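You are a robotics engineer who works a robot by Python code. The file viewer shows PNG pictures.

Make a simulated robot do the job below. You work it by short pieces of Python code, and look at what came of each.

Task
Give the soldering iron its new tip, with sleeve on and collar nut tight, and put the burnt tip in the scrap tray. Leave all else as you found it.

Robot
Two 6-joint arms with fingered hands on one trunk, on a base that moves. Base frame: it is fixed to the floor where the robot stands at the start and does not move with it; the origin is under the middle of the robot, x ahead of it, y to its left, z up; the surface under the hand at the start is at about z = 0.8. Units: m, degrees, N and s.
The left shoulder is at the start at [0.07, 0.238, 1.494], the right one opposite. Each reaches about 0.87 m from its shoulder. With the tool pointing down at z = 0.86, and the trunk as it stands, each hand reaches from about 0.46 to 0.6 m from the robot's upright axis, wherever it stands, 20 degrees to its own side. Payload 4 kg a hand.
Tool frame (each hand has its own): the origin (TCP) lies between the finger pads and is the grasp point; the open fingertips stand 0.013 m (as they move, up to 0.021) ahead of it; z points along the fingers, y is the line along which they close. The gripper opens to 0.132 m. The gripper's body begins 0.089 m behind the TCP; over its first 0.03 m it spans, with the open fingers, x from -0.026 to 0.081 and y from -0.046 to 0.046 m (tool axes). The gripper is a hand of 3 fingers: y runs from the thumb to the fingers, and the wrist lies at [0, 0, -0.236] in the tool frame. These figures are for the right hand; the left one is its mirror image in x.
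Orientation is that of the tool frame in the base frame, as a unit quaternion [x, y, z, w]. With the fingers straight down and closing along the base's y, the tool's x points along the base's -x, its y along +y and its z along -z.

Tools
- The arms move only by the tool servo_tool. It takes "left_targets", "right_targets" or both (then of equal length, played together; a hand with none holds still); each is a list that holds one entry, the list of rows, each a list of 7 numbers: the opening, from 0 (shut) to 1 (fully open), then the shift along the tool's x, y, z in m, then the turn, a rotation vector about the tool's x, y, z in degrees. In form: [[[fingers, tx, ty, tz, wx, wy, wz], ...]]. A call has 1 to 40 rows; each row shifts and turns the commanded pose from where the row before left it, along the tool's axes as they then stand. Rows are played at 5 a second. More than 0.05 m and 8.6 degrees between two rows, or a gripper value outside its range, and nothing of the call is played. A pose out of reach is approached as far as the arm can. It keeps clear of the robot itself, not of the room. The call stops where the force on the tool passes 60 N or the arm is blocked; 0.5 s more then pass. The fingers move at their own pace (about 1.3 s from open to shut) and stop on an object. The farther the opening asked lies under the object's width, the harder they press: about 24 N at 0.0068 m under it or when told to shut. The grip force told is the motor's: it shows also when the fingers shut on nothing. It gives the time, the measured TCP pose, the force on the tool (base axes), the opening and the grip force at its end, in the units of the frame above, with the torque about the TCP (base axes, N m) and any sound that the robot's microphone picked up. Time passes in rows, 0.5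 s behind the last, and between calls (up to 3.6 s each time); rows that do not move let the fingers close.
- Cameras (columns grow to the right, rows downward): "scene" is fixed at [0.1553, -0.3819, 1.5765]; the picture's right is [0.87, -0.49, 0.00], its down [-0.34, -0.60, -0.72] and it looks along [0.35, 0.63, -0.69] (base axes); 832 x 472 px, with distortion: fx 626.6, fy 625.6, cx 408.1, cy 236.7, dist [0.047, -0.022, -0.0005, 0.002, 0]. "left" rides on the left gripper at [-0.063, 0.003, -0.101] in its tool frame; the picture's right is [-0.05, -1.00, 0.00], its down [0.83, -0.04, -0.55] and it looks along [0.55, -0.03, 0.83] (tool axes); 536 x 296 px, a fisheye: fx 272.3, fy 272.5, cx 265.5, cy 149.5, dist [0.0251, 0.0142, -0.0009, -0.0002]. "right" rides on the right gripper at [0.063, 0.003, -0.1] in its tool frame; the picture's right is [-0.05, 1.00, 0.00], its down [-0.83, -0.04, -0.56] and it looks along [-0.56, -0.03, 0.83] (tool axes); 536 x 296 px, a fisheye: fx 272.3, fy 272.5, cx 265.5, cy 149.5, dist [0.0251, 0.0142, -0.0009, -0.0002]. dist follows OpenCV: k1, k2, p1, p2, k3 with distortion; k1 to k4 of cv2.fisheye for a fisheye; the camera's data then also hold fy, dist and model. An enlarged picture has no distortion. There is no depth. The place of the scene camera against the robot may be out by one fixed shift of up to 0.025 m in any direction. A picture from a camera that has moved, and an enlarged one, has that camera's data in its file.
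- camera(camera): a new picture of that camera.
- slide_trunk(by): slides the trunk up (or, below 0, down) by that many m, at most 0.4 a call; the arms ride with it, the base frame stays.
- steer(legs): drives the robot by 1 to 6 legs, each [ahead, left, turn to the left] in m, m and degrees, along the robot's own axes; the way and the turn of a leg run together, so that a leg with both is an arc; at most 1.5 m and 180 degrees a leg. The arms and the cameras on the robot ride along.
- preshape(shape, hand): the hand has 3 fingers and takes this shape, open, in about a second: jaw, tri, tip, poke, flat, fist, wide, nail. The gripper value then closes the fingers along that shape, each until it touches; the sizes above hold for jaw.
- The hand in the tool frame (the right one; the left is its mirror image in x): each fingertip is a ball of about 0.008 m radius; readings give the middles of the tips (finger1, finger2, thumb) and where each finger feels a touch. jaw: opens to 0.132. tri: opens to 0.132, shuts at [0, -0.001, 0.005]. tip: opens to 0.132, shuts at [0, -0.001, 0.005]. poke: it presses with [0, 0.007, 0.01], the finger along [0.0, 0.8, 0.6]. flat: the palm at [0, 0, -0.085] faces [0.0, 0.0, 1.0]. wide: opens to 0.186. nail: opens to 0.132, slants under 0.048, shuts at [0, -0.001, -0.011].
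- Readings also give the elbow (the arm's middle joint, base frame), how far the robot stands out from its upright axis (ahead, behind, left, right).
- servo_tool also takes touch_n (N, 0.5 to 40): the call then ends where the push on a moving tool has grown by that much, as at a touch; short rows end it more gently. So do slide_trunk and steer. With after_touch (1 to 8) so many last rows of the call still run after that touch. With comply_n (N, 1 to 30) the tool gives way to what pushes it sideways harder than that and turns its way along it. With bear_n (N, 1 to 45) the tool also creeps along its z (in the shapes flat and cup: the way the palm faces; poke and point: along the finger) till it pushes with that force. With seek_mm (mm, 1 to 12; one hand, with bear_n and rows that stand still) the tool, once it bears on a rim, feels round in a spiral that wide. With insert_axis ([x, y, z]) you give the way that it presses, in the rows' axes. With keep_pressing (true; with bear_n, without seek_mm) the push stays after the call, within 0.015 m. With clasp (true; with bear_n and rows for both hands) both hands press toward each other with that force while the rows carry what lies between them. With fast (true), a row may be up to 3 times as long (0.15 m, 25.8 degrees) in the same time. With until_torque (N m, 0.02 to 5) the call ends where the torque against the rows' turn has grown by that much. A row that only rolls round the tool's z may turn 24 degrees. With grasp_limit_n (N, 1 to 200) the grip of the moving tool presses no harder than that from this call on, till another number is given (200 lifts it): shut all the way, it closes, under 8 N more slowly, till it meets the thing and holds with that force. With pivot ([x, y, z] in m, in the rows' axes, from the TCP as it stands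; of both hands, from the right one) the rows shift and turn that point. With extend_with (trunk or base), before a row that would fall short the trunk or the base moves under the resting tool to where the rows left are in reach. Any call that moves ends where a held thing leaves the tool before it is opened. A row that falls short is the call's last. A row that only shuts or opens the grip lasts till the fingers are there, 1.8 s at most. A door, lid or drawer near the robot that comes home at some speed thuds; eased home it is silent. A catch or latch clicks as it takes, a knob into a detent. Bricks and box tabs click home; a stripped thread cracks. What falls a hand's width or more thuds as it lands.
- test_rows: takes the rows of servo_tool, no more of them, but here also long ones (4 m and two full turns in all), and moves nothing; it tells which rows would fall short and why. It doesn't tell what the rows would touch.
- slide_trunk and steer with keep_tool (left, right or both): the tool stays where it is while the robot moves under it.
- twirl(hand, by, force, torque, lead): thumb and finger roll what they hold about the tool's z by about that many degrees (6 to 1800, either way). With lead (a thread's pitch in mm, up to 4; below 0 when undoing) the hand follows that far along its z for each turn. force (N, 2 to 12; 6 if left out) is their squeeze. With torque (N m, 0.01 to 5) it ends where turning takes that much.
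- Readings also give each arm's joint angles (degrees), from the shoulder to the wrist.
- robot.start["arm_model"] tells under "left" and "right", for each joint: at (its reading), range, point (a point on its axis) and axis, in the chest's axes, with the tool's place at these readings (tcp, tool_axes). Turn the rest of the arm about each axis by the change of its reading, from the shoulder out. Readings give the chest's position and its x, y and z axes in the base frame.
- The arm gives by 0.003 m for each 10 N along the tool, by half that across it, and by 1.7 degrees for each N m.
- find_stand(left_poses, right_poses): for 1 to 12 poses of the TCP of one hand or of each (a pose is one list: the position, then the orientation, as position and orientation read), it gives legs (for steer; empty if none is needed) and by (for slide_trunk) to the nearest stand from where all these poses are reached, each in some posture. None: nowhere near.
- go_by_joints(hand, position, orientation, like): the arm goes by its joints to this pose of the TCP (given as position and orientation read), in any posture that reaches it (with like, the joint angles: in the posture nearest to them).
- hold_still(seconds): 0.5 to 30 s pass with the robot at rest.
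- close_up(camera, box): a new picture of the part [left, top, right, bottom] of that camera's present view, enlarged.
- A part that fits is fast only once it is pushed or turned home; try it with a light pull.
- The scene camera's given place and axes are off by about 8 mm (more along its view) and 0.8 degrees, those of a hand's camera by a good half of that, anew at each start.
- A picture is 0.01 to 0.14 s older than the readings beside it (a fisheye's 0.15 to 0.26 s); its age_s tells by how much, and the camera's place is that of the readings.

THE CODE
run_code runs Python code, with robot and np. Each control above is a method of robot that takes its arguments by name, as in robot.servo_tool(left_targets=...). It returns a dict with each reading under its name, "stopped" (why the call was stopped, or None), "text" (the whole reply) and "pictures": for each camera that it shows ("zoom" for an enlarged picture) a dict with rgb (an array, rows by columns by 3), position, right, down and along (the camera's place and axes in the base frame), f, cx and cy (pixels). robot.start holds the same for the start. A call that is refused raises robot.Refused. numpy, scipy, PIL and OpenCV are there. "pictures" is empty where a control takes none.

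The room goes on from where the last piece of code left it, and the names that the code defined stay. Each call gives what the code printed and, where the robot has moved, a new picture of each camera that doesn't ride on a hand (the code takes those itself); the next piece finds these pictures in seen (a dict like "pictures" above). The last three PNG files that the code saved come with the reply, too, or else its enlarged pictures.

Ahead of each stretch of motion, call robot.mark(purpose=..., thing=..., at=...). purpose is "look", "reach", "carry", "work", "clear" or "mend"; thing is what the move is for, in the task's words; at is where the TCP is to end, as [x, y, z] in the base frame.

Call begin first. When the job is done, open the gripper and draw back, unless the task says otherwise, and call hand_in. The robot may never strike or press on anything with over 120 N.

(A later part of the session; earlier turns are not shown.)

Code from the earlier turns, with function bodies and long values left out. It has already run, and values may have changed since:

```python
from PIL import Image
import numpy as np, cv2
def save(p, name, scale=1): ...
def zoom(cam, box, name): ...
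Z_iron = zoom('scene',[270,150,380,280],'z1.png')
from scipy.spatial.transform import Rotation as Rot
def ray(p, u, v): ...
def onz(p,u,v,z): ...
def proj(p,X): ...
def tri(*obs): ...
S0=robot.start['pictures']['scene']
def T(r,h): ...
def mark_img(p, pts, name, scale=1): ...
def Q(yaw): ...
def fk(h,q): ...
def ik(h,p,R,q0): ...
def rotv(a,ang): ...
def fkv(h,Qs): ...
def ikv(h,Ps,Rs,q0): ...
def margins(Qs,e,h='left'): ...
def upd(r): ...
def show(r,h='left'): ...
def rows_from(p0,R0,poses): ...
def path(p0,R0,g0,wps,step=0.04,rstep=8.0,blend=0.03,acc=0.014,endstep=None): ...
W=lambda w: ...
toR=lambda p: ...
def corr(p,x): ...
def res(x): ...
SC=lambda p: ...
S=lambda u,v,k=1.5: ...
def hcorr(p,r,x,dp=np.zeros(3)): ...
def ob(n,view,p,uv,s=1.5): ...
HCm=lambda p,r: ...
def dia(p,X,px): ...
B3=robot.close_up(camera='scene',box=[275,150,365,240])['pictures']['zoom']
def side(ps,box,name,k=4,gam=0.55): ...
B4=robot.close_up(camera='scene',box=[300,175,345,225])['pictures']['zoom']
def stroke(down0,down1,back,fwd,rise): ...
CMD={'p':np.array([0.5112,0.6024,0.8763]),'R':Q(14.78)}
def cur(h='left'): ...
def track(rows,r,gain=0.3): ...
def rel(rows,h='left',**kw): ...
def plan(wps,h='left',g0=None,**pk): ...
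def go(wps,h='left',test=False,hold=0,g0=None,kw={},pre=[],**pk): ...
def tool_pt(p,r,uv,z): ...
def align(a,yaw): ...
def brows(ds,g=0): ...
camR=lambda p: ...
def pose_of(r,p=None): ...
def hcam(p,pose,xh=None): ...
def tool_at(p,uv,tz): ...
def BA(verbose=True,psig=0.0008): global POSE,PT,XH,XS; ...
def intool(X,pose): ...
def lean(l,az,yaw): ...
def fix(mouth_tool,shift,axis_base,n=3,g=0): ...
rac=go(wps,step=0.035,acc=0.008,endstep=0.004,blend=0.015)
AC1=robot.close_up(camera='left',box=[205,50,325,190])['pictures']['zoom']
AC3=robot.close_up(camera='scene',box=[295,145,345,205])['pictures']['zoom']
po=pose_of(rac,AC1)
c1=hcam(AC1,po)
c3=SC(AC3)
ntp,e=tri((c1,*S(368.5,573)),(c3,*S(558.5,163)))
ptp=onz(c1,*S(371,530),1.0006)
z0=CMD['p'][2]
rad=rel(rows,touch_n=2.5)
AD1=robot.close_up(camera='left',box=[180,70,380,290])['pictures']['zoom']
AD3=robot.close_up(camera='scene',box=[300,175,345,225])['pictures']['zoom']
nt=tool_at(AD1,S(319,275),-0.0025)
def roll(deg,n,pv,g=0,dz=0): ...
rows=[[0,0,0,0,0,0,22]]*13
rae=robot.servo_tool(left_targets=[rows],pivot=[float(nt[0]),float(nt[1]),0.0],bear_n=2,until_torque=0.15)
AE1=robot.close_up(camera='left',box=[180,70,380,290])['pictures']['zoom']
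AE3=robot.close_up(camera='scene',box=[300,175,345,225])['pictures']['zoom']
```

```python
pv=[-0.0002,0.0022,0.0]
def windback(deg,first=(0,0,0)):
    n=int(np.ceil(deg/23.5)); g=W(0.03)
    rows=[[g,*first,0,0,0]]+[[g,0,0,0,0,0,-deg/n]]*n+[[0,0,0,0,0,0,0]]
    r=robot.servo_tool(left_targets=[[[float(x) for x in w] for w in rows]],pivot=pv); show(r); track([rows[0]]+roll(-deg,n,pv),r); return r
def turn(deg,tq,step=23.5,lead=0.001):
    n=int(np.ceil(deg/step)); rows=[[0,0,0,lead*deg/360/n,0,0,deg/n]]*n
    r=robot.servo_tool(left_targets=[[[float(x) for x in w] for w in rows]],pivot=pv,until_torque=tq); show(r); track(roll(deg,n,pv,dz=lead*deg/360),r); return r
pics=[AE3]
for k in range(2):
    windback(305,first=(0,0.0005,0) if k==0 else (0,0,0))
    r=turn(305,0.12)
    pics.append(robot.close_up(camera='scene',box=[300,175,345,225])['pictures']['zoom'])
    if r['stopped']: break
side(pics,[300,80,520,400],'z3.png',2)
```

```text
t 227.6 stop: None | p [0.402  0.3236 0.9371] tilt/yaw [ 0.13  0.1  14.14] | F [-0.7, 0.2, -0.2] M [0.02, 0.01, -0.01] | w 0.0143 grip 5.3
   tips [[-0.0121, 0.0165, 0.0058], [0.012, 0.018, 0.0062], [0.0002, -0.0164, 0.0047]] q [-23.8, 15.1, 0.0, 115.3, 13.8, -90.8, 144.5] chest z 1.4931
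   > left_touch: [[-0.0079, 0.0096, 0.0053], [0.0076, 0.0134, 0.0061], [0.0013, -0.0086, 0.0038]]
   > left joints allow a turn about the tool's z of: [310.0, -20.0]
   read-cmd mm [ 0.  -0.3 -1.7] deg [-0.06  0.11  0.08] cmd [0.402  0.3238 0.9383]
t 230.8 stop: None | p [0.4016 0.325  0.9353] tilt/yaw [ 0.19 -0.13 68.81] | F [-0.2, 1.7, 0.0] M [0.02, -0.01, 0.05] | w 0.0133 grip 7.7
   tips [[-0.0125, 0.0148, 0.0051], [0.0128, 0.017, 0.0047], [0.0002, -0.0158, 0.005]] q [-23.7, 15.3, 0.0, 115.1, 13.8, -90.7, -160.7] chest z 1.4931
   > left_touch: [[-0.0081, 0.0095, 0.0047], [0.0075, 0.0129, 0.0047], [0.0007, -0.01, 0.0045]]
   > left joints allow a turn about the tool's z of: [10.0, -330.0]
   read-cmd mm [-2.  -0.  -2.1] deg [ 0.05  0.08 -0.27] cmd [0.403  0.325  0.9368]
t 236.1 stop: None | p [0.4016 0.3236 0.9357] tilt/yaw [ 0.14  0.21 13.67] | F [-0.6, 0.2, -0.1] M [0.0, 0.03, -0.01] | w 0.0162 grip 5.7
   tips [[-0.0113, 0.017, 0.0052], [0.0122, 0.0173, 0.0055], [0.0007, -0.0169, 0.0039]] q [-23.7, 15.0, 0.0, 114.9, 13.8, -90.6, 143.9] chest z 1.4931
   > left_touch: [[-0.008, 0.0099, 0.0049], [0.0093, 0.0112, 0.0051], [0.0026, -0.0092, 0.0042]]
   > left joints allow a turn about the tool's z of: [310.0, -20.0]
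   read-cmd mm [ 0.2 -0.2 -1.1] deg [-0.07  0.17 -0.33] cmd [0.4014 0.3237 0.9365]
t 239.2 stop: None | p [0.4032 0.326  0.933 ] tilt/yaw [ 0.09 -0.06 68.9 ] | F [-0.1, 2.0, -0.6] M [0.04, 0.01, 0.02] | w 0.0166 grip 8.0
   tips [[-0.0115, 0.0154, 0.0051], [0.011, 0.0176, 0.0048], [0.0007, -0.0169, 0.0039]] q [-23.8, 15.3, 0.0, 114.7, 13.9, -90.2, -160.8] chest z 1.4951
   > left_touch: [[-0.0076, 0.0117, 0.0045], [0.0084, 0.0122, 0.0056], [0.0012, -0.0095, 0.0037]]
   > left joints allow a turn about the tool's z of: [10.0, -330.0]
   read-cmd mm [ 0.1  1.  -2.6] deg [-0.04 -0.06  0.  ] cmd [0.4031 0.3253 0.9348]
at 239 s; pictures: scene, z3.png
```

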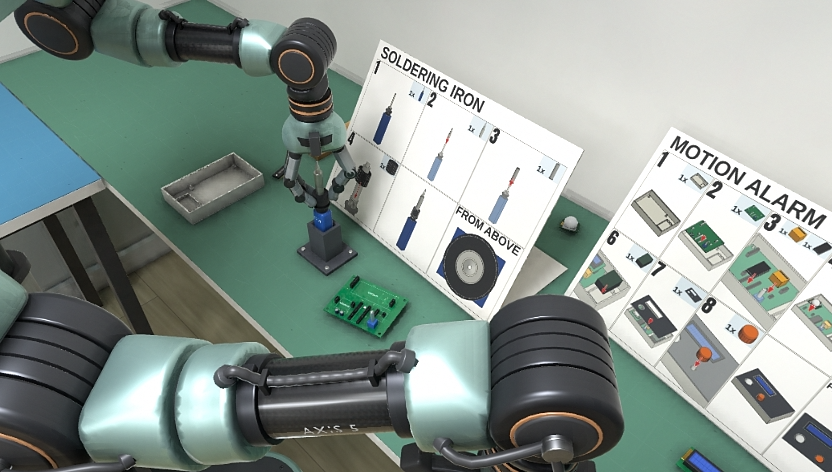

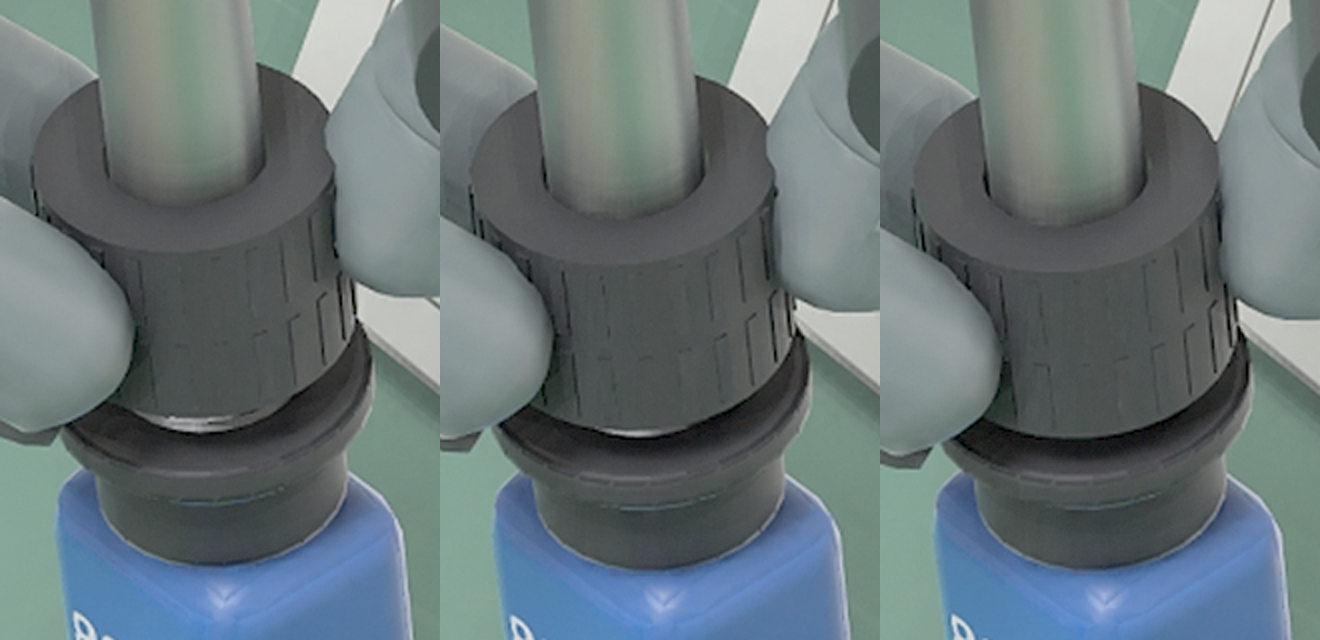

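```python
AF3=robot.close_up(camera='scene',box=[275,150,365,240])['pictures']['zoom']
def windback(deg,first=(0,0,0),lim=12):
    n=int(np.ceil(deg/23.5)); g=W(0.03)
    rows=[[g,*first,0,0,0]]+[[g,0,0,0,0,0,-deg/n]]*n+[[0,0,0,0,0,0,0]]
    r=robot.servo_tool(left_targets=[[[float(x) for x in w] for w in rows]],pivot=pv,grasp_limit_n=lim); show(r); track([rows[0]]+roll(-deg,n,pv),r); return r
windback(280,first=tuple(CMD['R'].inv().apply([0,0.0004,0])))
r=turn(280,0.15,step=12)
AG3=robot.close_up(camera='scene',box=[275,150,365,240])['pictures']['zoom']
side([B3,AF3,AG3],[370,180,490,340],'c1.png',4)
```

```text
t 244.1 stop: None | p [0.4012 0.3249 0.9356] tilt/yaw [  0.22   0.14 -11.14] | F [-1.2, -0.4, 1.2] M [0.0, 0.01, 0.03] | w 0.0163 grip 5.8
   tips [[-0.0115, 0.0154, 0.0051], [0.0122, 0.0183, 0.0054], [0.0007, -0.0169, 0.0039]] q [-23.9, 14.9, 0.0, 114.9, 13.4, -90.3, 119.0] chest z 1.4955
   > left_touch: [[-0.0085, 0.0088, 0.0056], [0.0089, 0.0123, 0.0044], [0.0014, -0.0096, 0.004]]
   > left joints allow a turn about the tool's z of: [290.0, -50.0]
   read-cmd mm [0.7 0.4 0.8] deg [ 0.12 -0.02 -0.04] cmd [0.4007 0.3246 0.9351]
t 249.5 stop: None | p [0.4026 0.3258 0.9341] tilt/yaw [ 0.22 -0.29 68.81] | F [-0.5, 2.2, 0.1] M [0.02, -0.02, 0.03] | w 0.0157 grip 12.0
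   tips [[-0.0118, 0.0145, 0.0052], [0.0116, 0.0169, 0.0047], [-0.0003, -0.0154, 0.0045]] q [-23.8, 15.3, 0.0, 114.7, 13.9, -90.3, -160.9] chest z 1.4954
   > left_touch: [[-0.0082, 0.0088, 0.0056], [0.0094, 0.0121, 0.0056], [0.0009, -0.0096, 0.0043]]
   > left joints allow a turn about the tool's z of: [10.0, -330.0]
   read-cmd mm [-0.7  0.  -0.2] deg [ 0.19 -0.   -0.08] cmd [0.4031 0.3258 0.9342]
at 249 s; pictures: scene, c1.png
```

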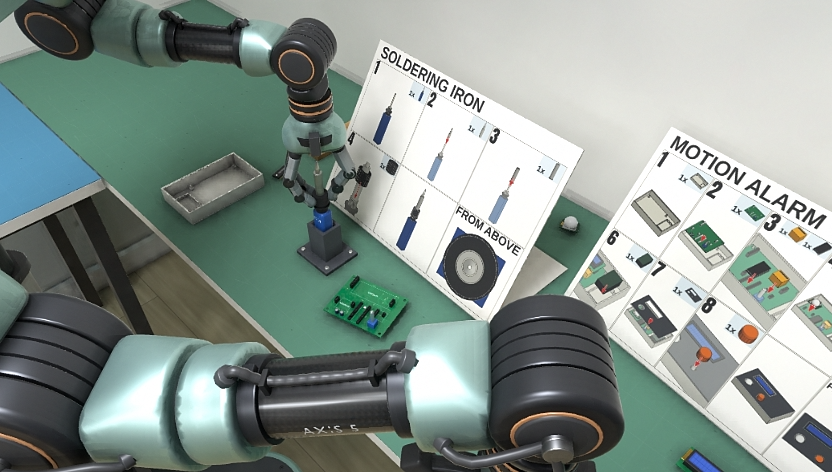

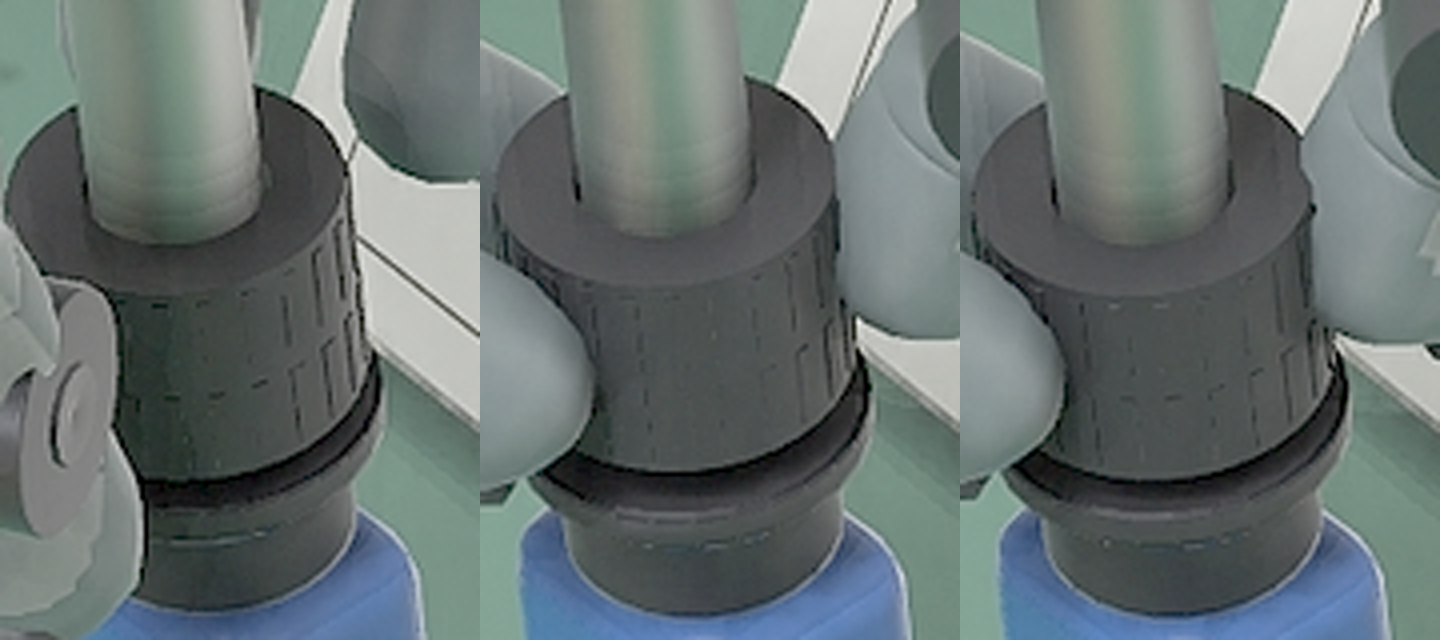

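```python
windback(290)
r=turn(290,0.15,step=10)
AH3=robot.close_up(camera='scene',box=[275,150,365,240])['pictures']['zoom']
side([B3,AG3,AH3],[370,180,490,340],'c1.png',4)
```

```text
t 254.6 stop: None | p [0.4014 0.323  0.9343] tilt/yaw [ 0.11  0.23 -1.15] | F [-0.6, -0.9, -0.3] M [0.0, 0.0, -0.01] | w 0.0157 grip 8.3
   tips [[-0.0117, 0.0148, 0.0055], [0.0116, 0.0169, 0.0047], [-0.0003, -0.0154, 0.0045]] q [-23.9, 15.0, 0.0, 114.8, 13.7, -90.3, 129.0] chest z 1.4954
   > left_touch: [[-0.0069, 0.0118, 0.0051], [0.0074, 0.0127, 0.005], [-0.0012, -0.0087, 0.0037]]
   > left joints allow a turn about the tool's z of: [300.0, -40.0]
   read-cmd mm [ 0.5 -1.6  0.1] deg [-0.1   0.13 -0.01] cmd [0.401  0.3241 0.9342]
t 261.4 stop: stopped in row 29 (left hand): the torque grew by the amount asked; the commanded pose is now the measured one | p [0.4032 0.3251 0.9332] tilt/yaw [ 0.23  0.11 78.39] | F [-1.5, -1.1, -0.1] M [-0.01, 0.06, 0.11] | w 0.0148 grip 12.5
   tips [[-0.0118, 0.0162, 0.0063], [0.0118, 0.0164, 0.0052], [0.0005, -0.0154, 0.0039]] q [-23.7, 15.6, 0.0, 114.6, 14.3, -90.1, -151.1] chest z 1.4955
   > left_touch: [[-0.0082, 0.0116, 0.0065], [0.0074, 0.0116, 0.0044], [0.0009, -0.0083, 0.004]]
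   > left joints allow a turn about the tool's z of: [20.0, -320.0]
   > stopped in row 29 (left hand): the torque grew by the amount asked; the commanded pose is now the measured one
   read-cmd mm [-0.1 -0.2 -0.2] deg [-0.21  0.1   9.53] cmd [0.4032 0.3253 0.9332]
at 261 s; pictures: scene, c1.png
```

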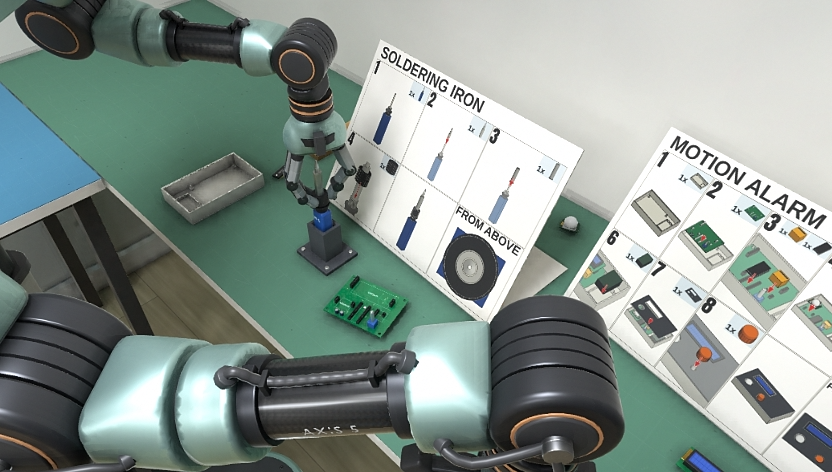

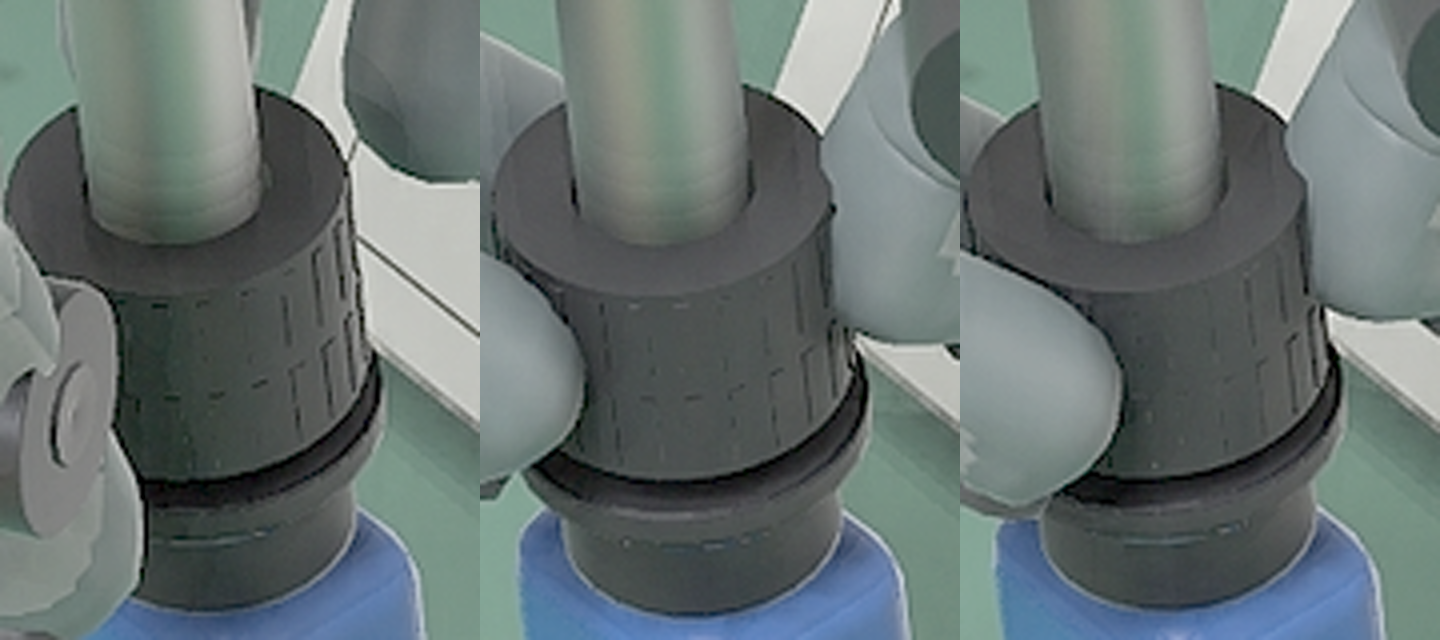

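```python
AH1=robot.close_up(camera='left',box=[215,75,305,165])['pictures']['zoom']
AH4=robot.close_up(camera='scene',box=[300,175,345,225])['pictures']['zoom']
rows=[[0,0,0,0,0,0,2.0]]*7+[[0,0,0,0,0,0,0]]*2
r=robot.servo_tool(left_targets=[rows],pivot=pv,until_torque=0.13); show(r); track(roll(14,7,pv),r)
AI1=robot.close_up(camera='left',box=[215,75,305,165])['pictures']['zoom']
AI4=robot.close_up(camera='scene',box=[300,175,345,225])['pictures']['zoom']
side([AH1,AI1],[0,0,536,536],'c1.png',1.3); side([AH4,AI4],[300,80,520,440],'c2.png',3)
```

```text
t 264.0 stop: None | p [0.4025 0.324  0.9334] tilt/yaw [ 0.16  0.03 65.09] | F [-1.0, -0.3, 0.0] M [-0.02, -0.03, 0.23] | w 0.0148 grip 12.1
   tips [[-0.0123, 0.0156, 0.0054], [0.0118, 0.0164, 0.0052], [0.0005, -0.0154, 0.0039]] q [-23.7, 15.3, 0.0, 114.6, 14.0, -90.1, -164.7] chest z 1.4955
   > left_touch: [[-0.0077, 0.0122, 0.0055], [0.0068, 0.0125, 0.0049], [0.001, -0.0091, 0.004]]
   > left joints allow a turn about the tool's z of: [0.0, -330.0]
   read-cmd mm [-0.5 -0.8  0.2] deg [ 0.09 -0.09  0.7 ] cmd [0.4029 0.3245 0.9333]
at 264 s; pictures: scene, c1.png, c2.png
```

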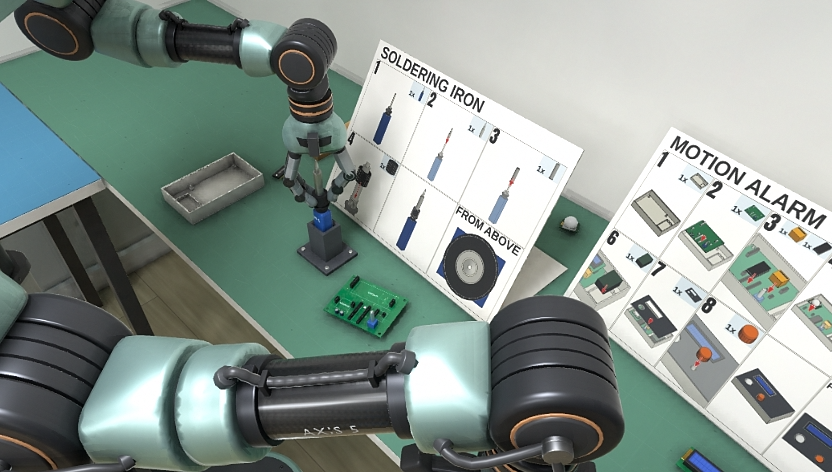

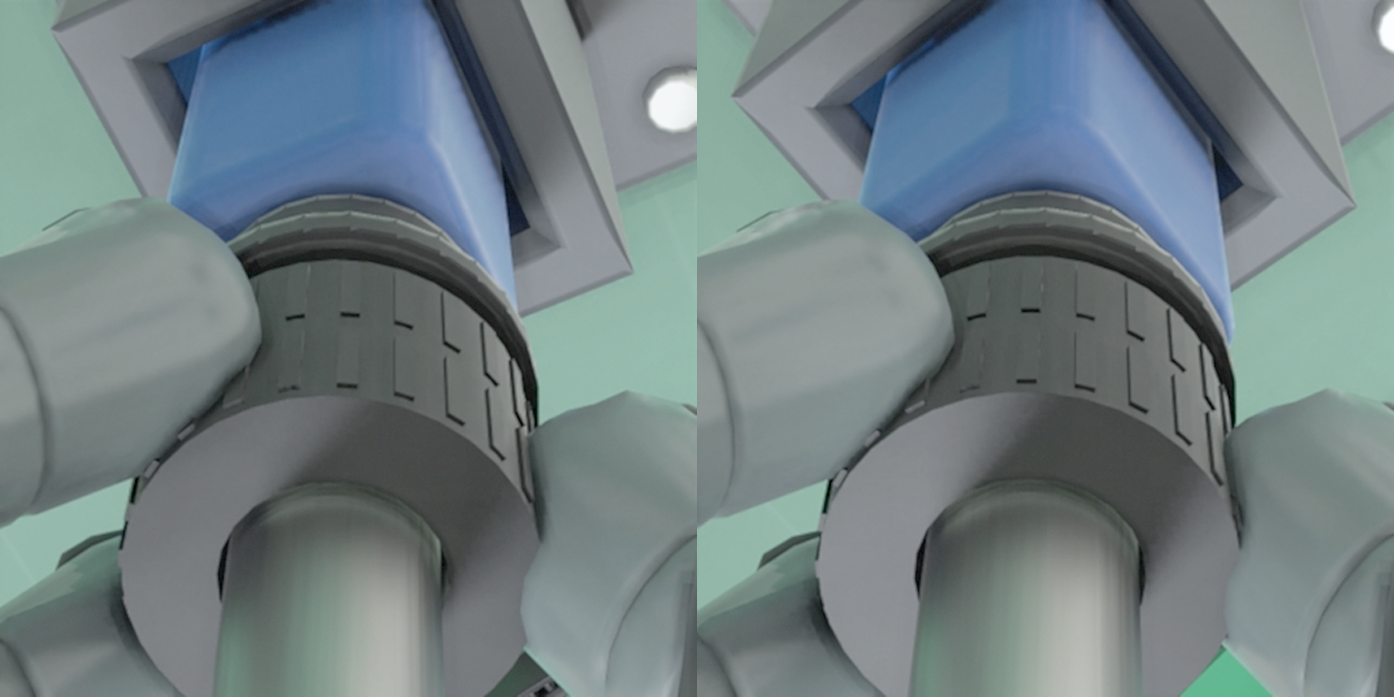

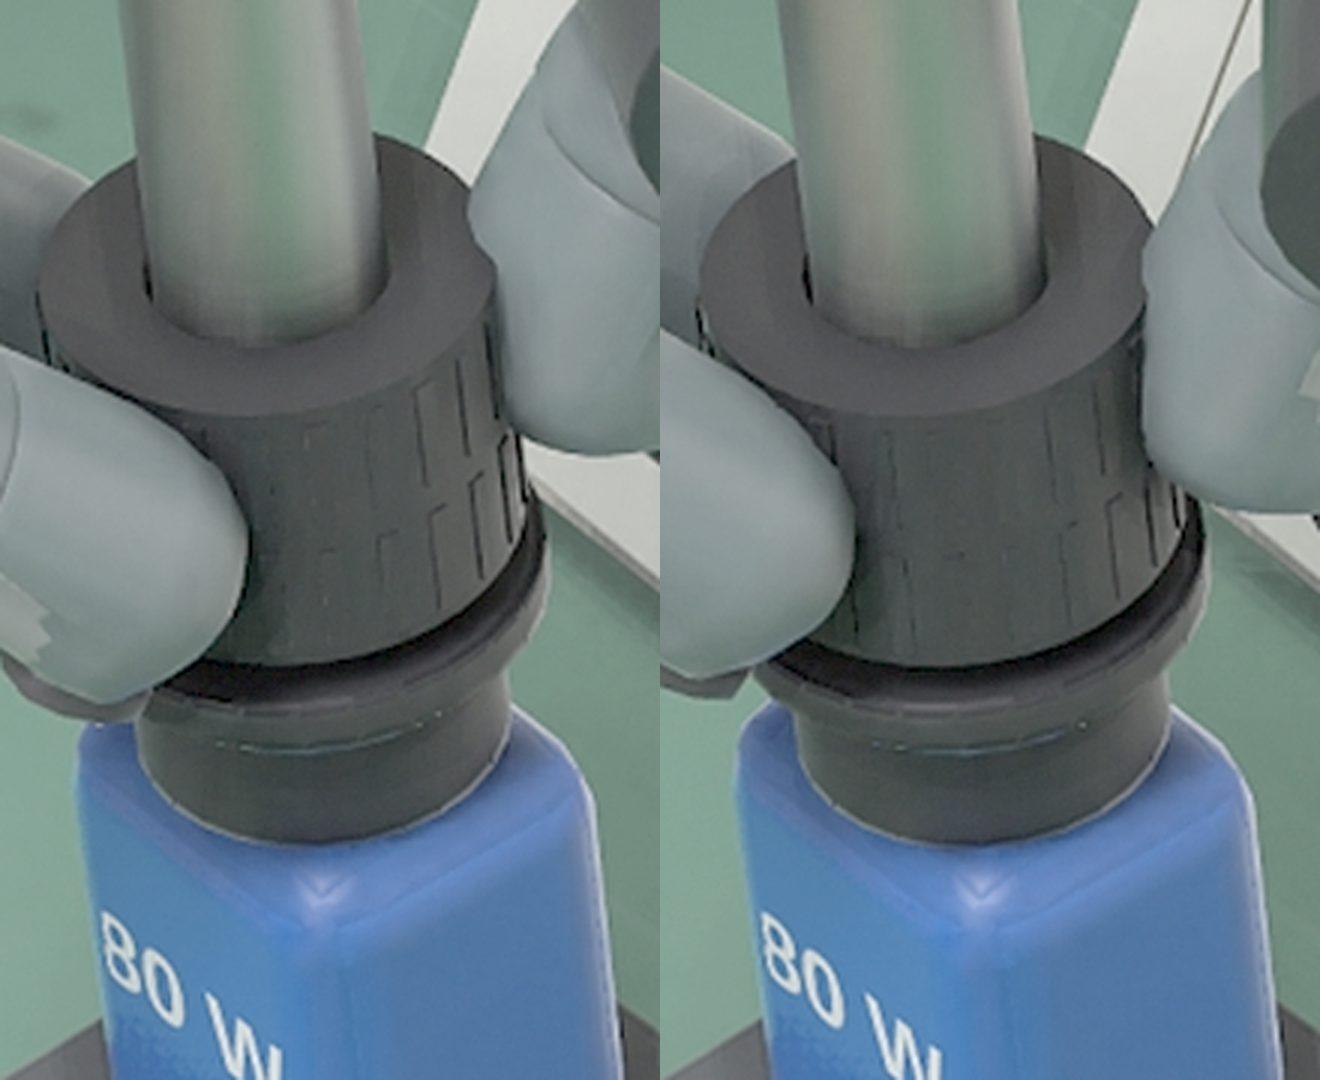

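```python
r0=windback(46,lim=22)
AJ1=robot.close_up(camera='left',box=[215,75,305,165])['pictures']['zoom']
rows=[[0,0,0,0,0,0,3.0]]*3+[[0,0,0,0,0,0,2.0]]*10
r=robot.servo_tool(left_targets=[rows],pivot=pv,until_torque=0.35); show(r); track(roll(29,13,pv),r)
AK1=robot.close_up(camera='left',box=[215,75,305,165])['pictures']['zoom']
AK4=robot.close_up(camera='scene',box=[300,175,345,225])['pictures']['zoom']
side([AJ1,AK1],[0,0,536,536],'c1.png',1.3); side([AI4,AK4],[300,80,520,440],'c2.png',3)
```

```text
t 267.5 stop: None | p [0.4015 0.3265 0.9345] tilt/yaw [  0.16  -0.03 110.62] | F [-2.4, 0.1, 0.0] M [-0.01, 0.02, 0.06] | w 0.0165 grip 21.6
   tips [[-0.0123, 0.0156, 0.0054], [0.0118, 0.0147, 0.005], [-0.0004, -0.0151, 0.0034]] q [-23.8, 16.0, 0.0, 114.6, 14.7, -90.1, -118.9] chest z 1.4954
   > left_touch: [[-0.0094, 0.0113, 0.0053], [0.0072, 0.013, 0.0046], [0.0006, -0.0097, 0.0032]]
   > left joints allow a turn about the tool's z of: [50.0, -290.0]
   read-cmd mm [-1.6  0.3  1.2] deg [-0.   -0.06  0.01] cmd [0.4026 0.3263 0.9336]
t 270.5 stop: None | p [0.4031 0.3233 0.9328] tilt/yaw [ 0.23  0.26 82.3 ] | F [-3.6, -4.1, -0.2] M [0.02, 0.03, 0.25] | w 0.0161 grip 22.4
   tips [[-0.0119, 0.019, 0.0063], [0.0118, 0.0109, 0.0029], [-0.0003, -0.0144, 0.0028]] q [-23.7, 15.6, 0.0, 114.6, 14.5, -90.0, -147.5] chest z 1.4938
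   > left_touch: [[-0.0107, 0.0143, 0.006], [0.0056, 0.0105, 0.003], [-0.0004, -0.008, 0.0038]]
   > left joints allow a turn about the tool's z of: [20.0, -320.0]
   read-cmd mm [ 0.5 -1.9 -0.8] deg [-0.19  0.06  0.69] cmd [0.4028 0.3246 0.9334]
at 271 s; pictures: scene, c1.png, c2.png
```

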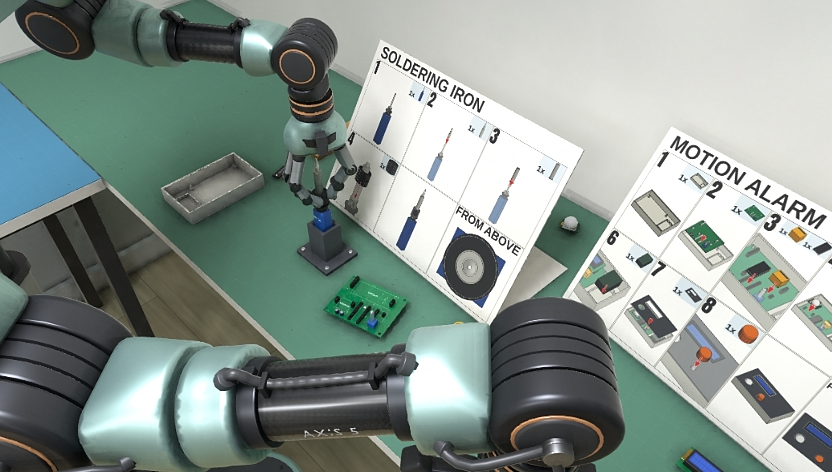

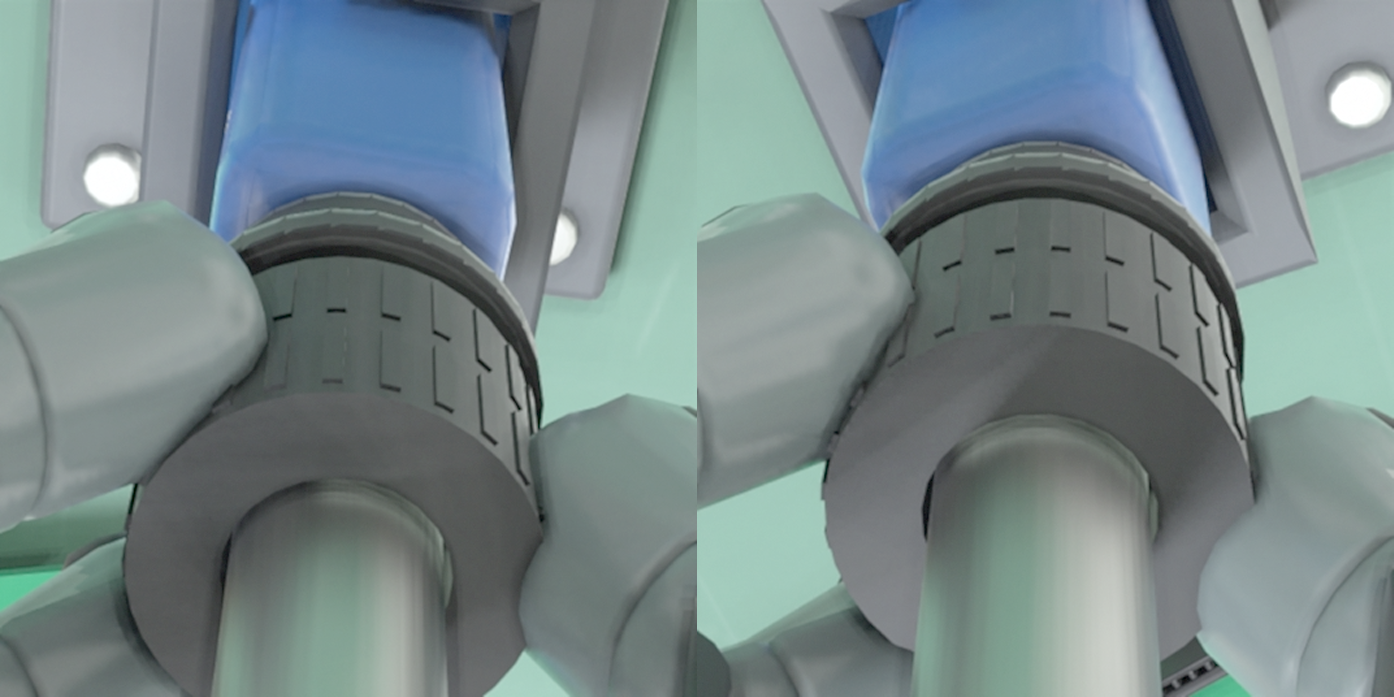

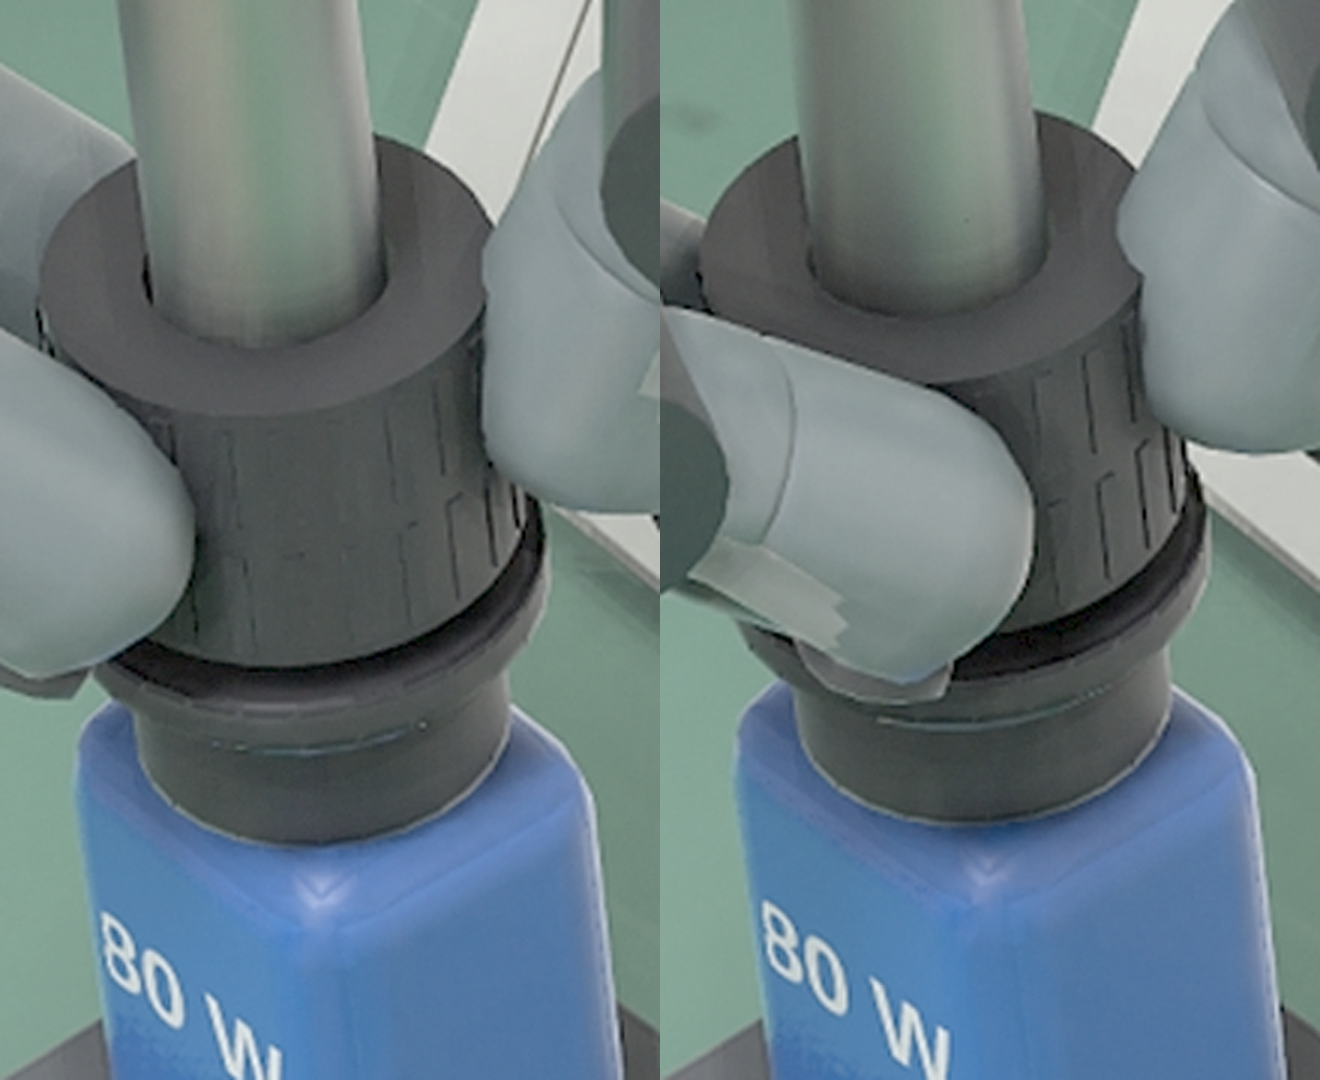

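```python
robot.mark(purpose='clear',thing='collar nut',at=[0.335,0.30,1.04])
g=W(0.045)
rel([[g,0,0,0,0,0,0]],grasp_limit_n=200)
AL3=robot.close_up(camera='scene',box=[275,150,365,240])['pictures']['zoom']
AL1=robot.close_up(camera='left',box=[180,70,380,290])['pictures']['zoom']; save(AL1,'z1.png',1.5)
side([B3,AL3],[330,40,500,474],'c1.png',2.5)
p,R=cur()
for end in ([0.345,0.29,1.04],[0.37,0.27,1.04],[0.38,0.25,1.05]):
    wps=[([0.4005,0.3253,1.04],Q(110),W(0.06)),(end,Q(140),W(0.1))]
    go(wps,test=True,step=0.03,acc=0.01,blend=0.015)
```

```text
t 273.8 stop: None | p [0.4023 0.323  0.9339] tilt/yaw [ 0.01 -0.16 81.72] | F [-0.6, -0.5, 0.0] M [0.03, -0.04, 0.03] | w 0.0458 grip 0.2
   tips [[-0.0122, 0.03, 0.0053], [0.0119, 0.031, 0.0054], [-0.0005, -0.0321, 0.0042]] q [-23.6, 14.9, 0.0, 114.6, 13.4, -90.1, -148.3] chest z 1.4945
   > left joints allow a turn about the tool's z of: [20.0, -320.0]
   read-cmd mm [-0.5 -1.6  0.5] deg [ 0.25 -0.23 -0.09] cmd [0.4026 0.3241 0.9335]
10 every row is in reach
left fingertips at the last pose, as now bent (base frame): [[0.317, 0.277, 1.035], [0.334, 0.26, 1.035], [0.366, 0.316, 1.036]]
10 every row is in reach
left fingertips at the last pose, as now bent (base frame): [[0.342, 0.257, 1.035], [0.36, 0.24, 1.035], [0.391, 0.296, 1.036]]
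10 every row is in reach
left fingertips at the last pose, as now bent (base frame): [[0.352, 0.237, 1.045], [0.369, 0.22, 1.045], [0.401, 0.276, 1.046]]
at 274 s; pictures: scene, z1.png, c1.png
```

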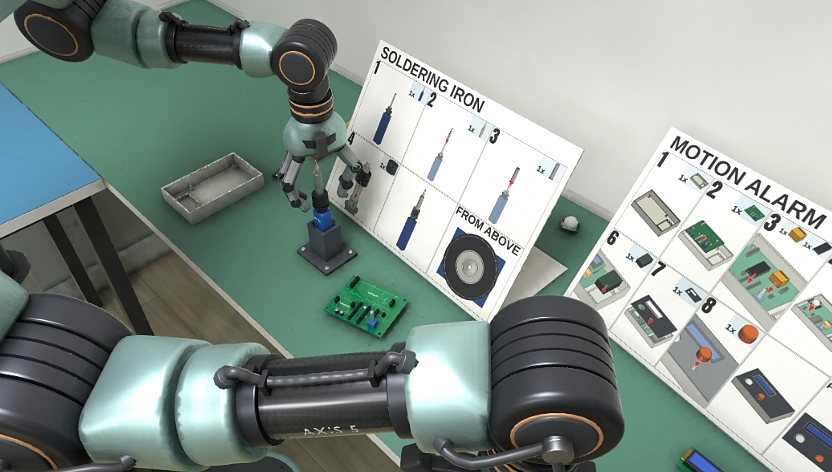

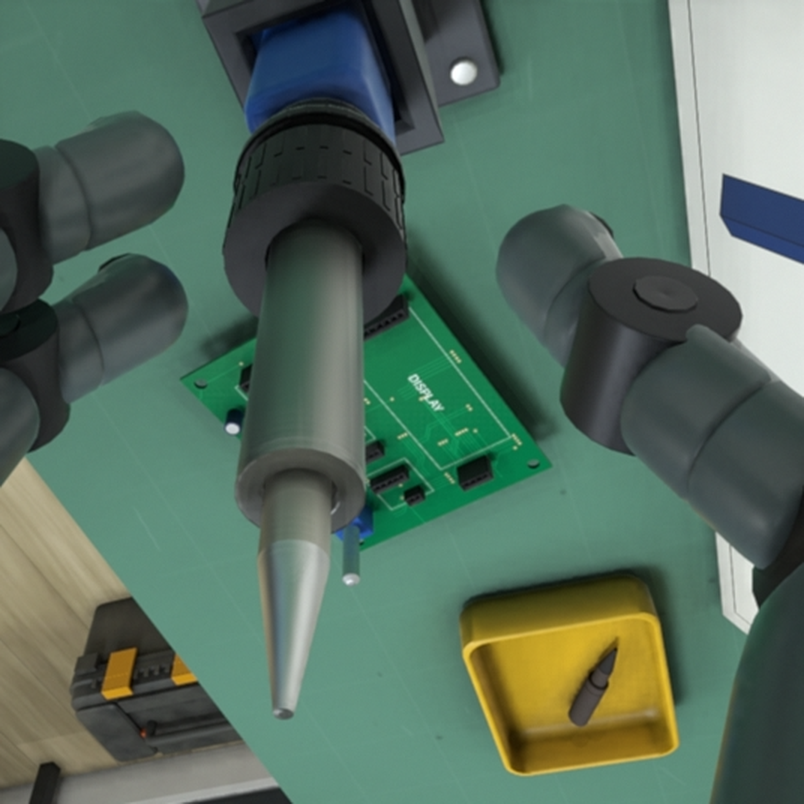

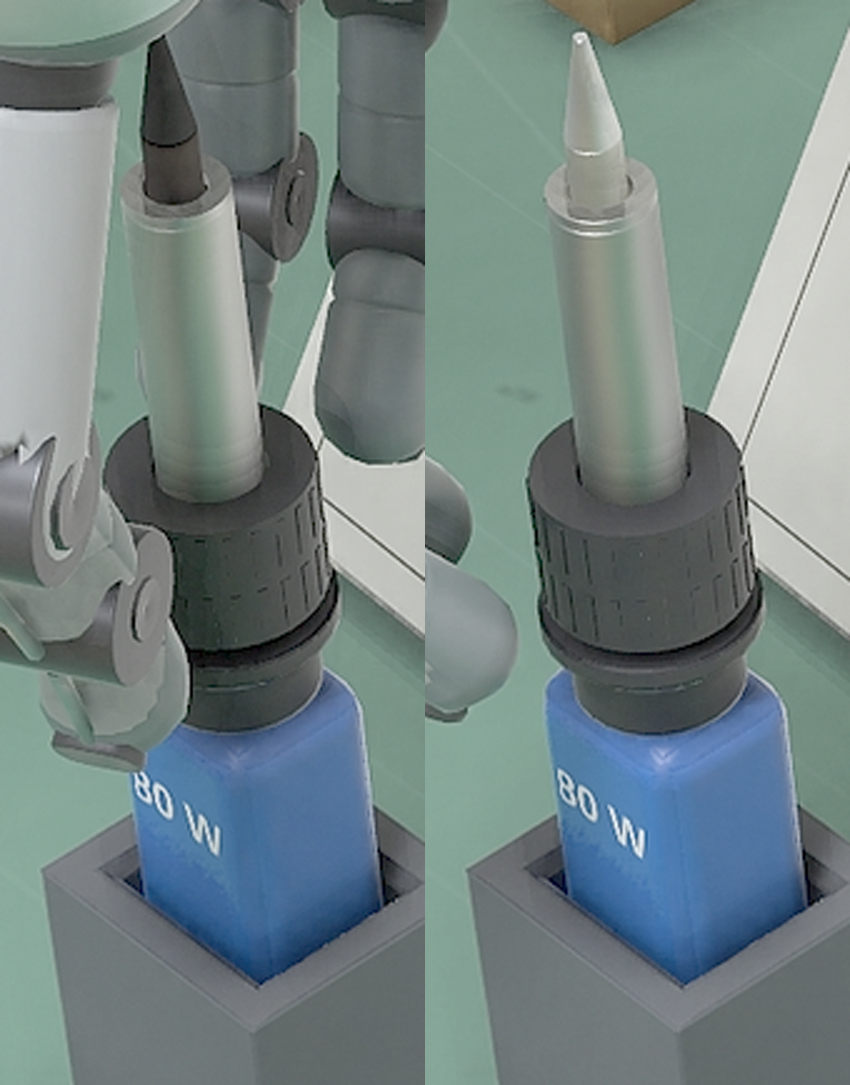

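```python
for end in ([0.36,0.22,1.06],[0.37,0.24,1.055],[0.38,0.25,1.05]):
    wps=[([0.4015,0.3245,1.04],Q(100),W(0.07)),(end,Q(125),1.0)]
    t=go(wps,test=True,step=0.03,acc=0.01,blend=0.015)
    if 'every row is in reach' in t['text']: break
robot.mark(purpose='clear',thing='soldering iron',at=end)
r=go(wps,step=0.03,acc=0.01,blend=0.015)
Zf=robot.close_up(camera='scene',box=[270,150,380,280])['pictures']['zoom']; side([Z_iron,Zf],[220,0,620,474],'c1.png',1.6,0.8)
Rf=robot.close_up(camera='right',box=[440,0,536,90])['pictures']['zoom']; save(Rf,'z1.png',1.2)
Sf=robot.camera(camera='scene')['pictures']['scene']
Image.fromarray(np.vstack([S0['rgb'],Sf['rgb']]).astype(np.uint8)).save('c2.png')
```

```text
10 left hand would fall short: row 8, 9, 10 (row 8: the arm would meet the robot's body; short by 0.006 m and 1.0 degrees; no clear posture reaches the last pose from here; it does with the base 0.0 m ahead and -0.1 to the left; it does with the tool turned by [-15.0, 3.0, 0.0] degrees about the base axes; with extend_with the robot looks for a place from which the rows are in reach)
left fingertips at the last pose, as now bent (base frame): [[0.329, 0.214, 1.055], [0.341, 0.194, 1.055], [0.386, 0.24, 1.056]]
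9 left hand would fall short: row 9 (row 9: the arm would meet the robot's body; short by 0.009 m and 3.0 degrees; no clear posture reaches the last pose from here; it does with the base -0.071 m ahead and -0.071 to the left; it does with the tool turned by [-12.0, -9.0, 0.0] degrees about the base axes; with extend_with the robot looks for a place from which the rows are in reach)
left fingertips at the last pose, as now bent (base frame): [[0.338, 0.234, 1.05], [0.351, 0.214, 1.05], [0.396, 0.26, 1.051]]
9 every row is in reach
left fingertips at the last pose, as now bent (base frame): [[0.348, 0.244, 1.045], [0.361, 0.224, 1.045], [0.406, 0.27, 1.046]]
t 276.1 stop: None | p [0.3795 0.2514 1.0504] tilt/yaw [ -0.15   0.05 125.13] | F [0.5, 0.8, 0.0] M [-0.04, 0.0, -0.01] | w 0.123 grip 0.0
   tips [[-0.0117, 0.071, 0.0053], [0.012, 0.0734, 0.0049], [-0.001, -0.073, 0.004]] q [-16.2, -6.9, 0.0, 131.7, -7.4, -114.9, -116.1] chest z 1.4947
   > left joints allow a turn about the tool's z of: [50.0, -280.0]
   read-cmd mm [-0.5  1.4  0.4] deg [ 0.05 -0.15  0.13] cmd [0.3799 0.2504 1.0501]
at 276 s; pictures: scene, c1.png, z1.png, c2.png
```

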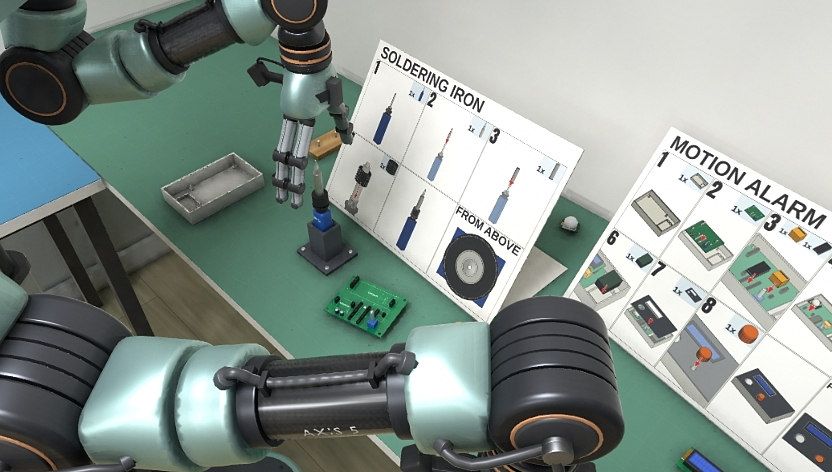

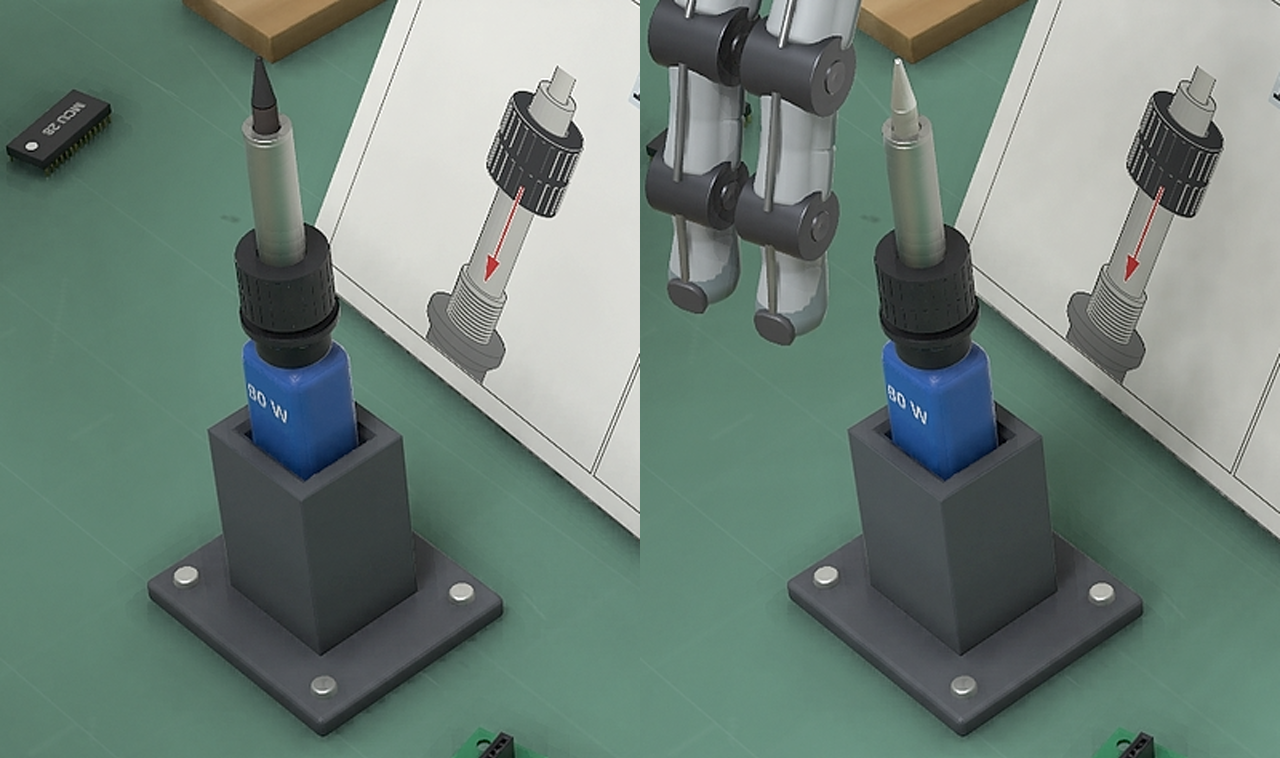

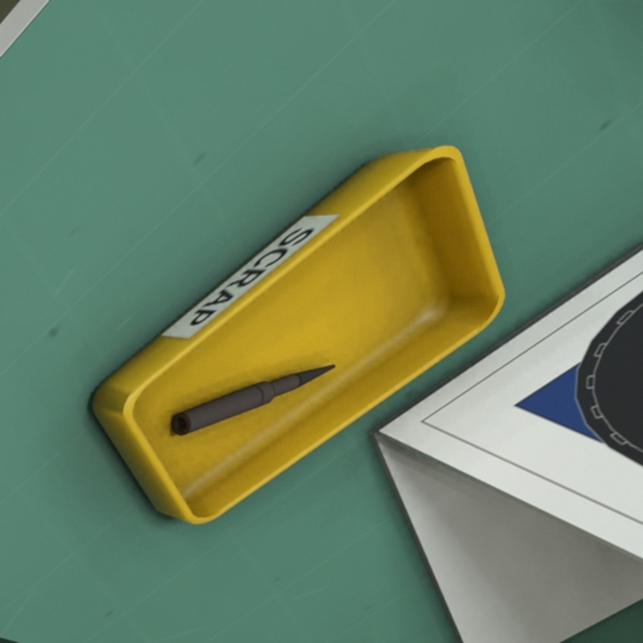

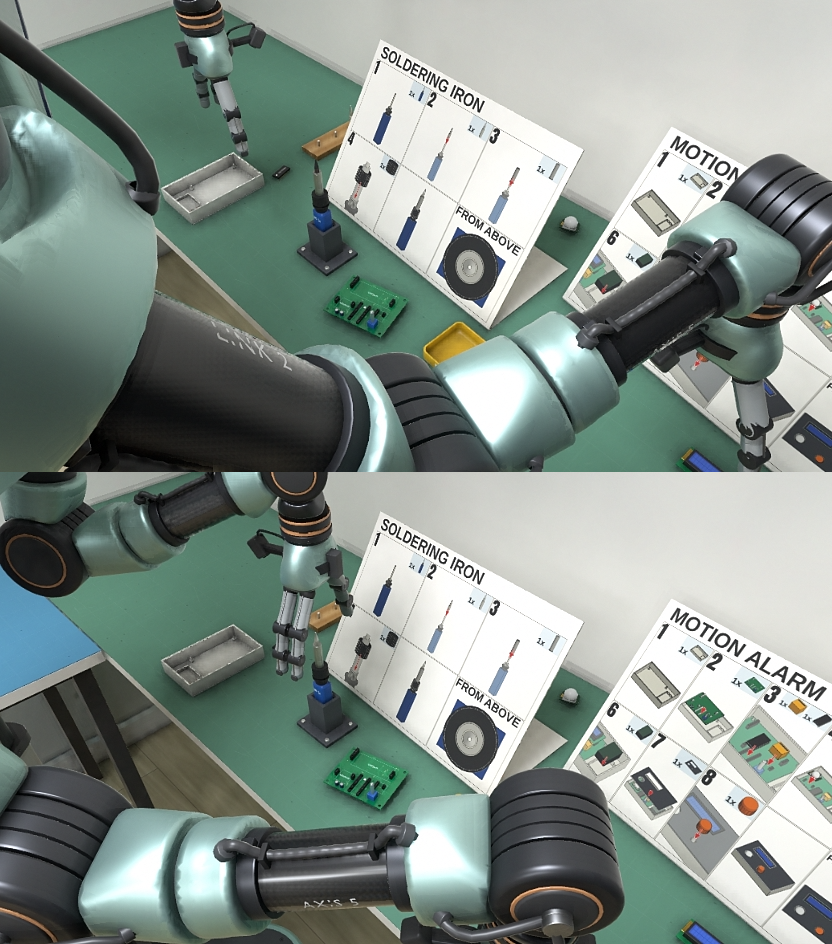

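Request:
hand_in()

```text
Handed in.
```

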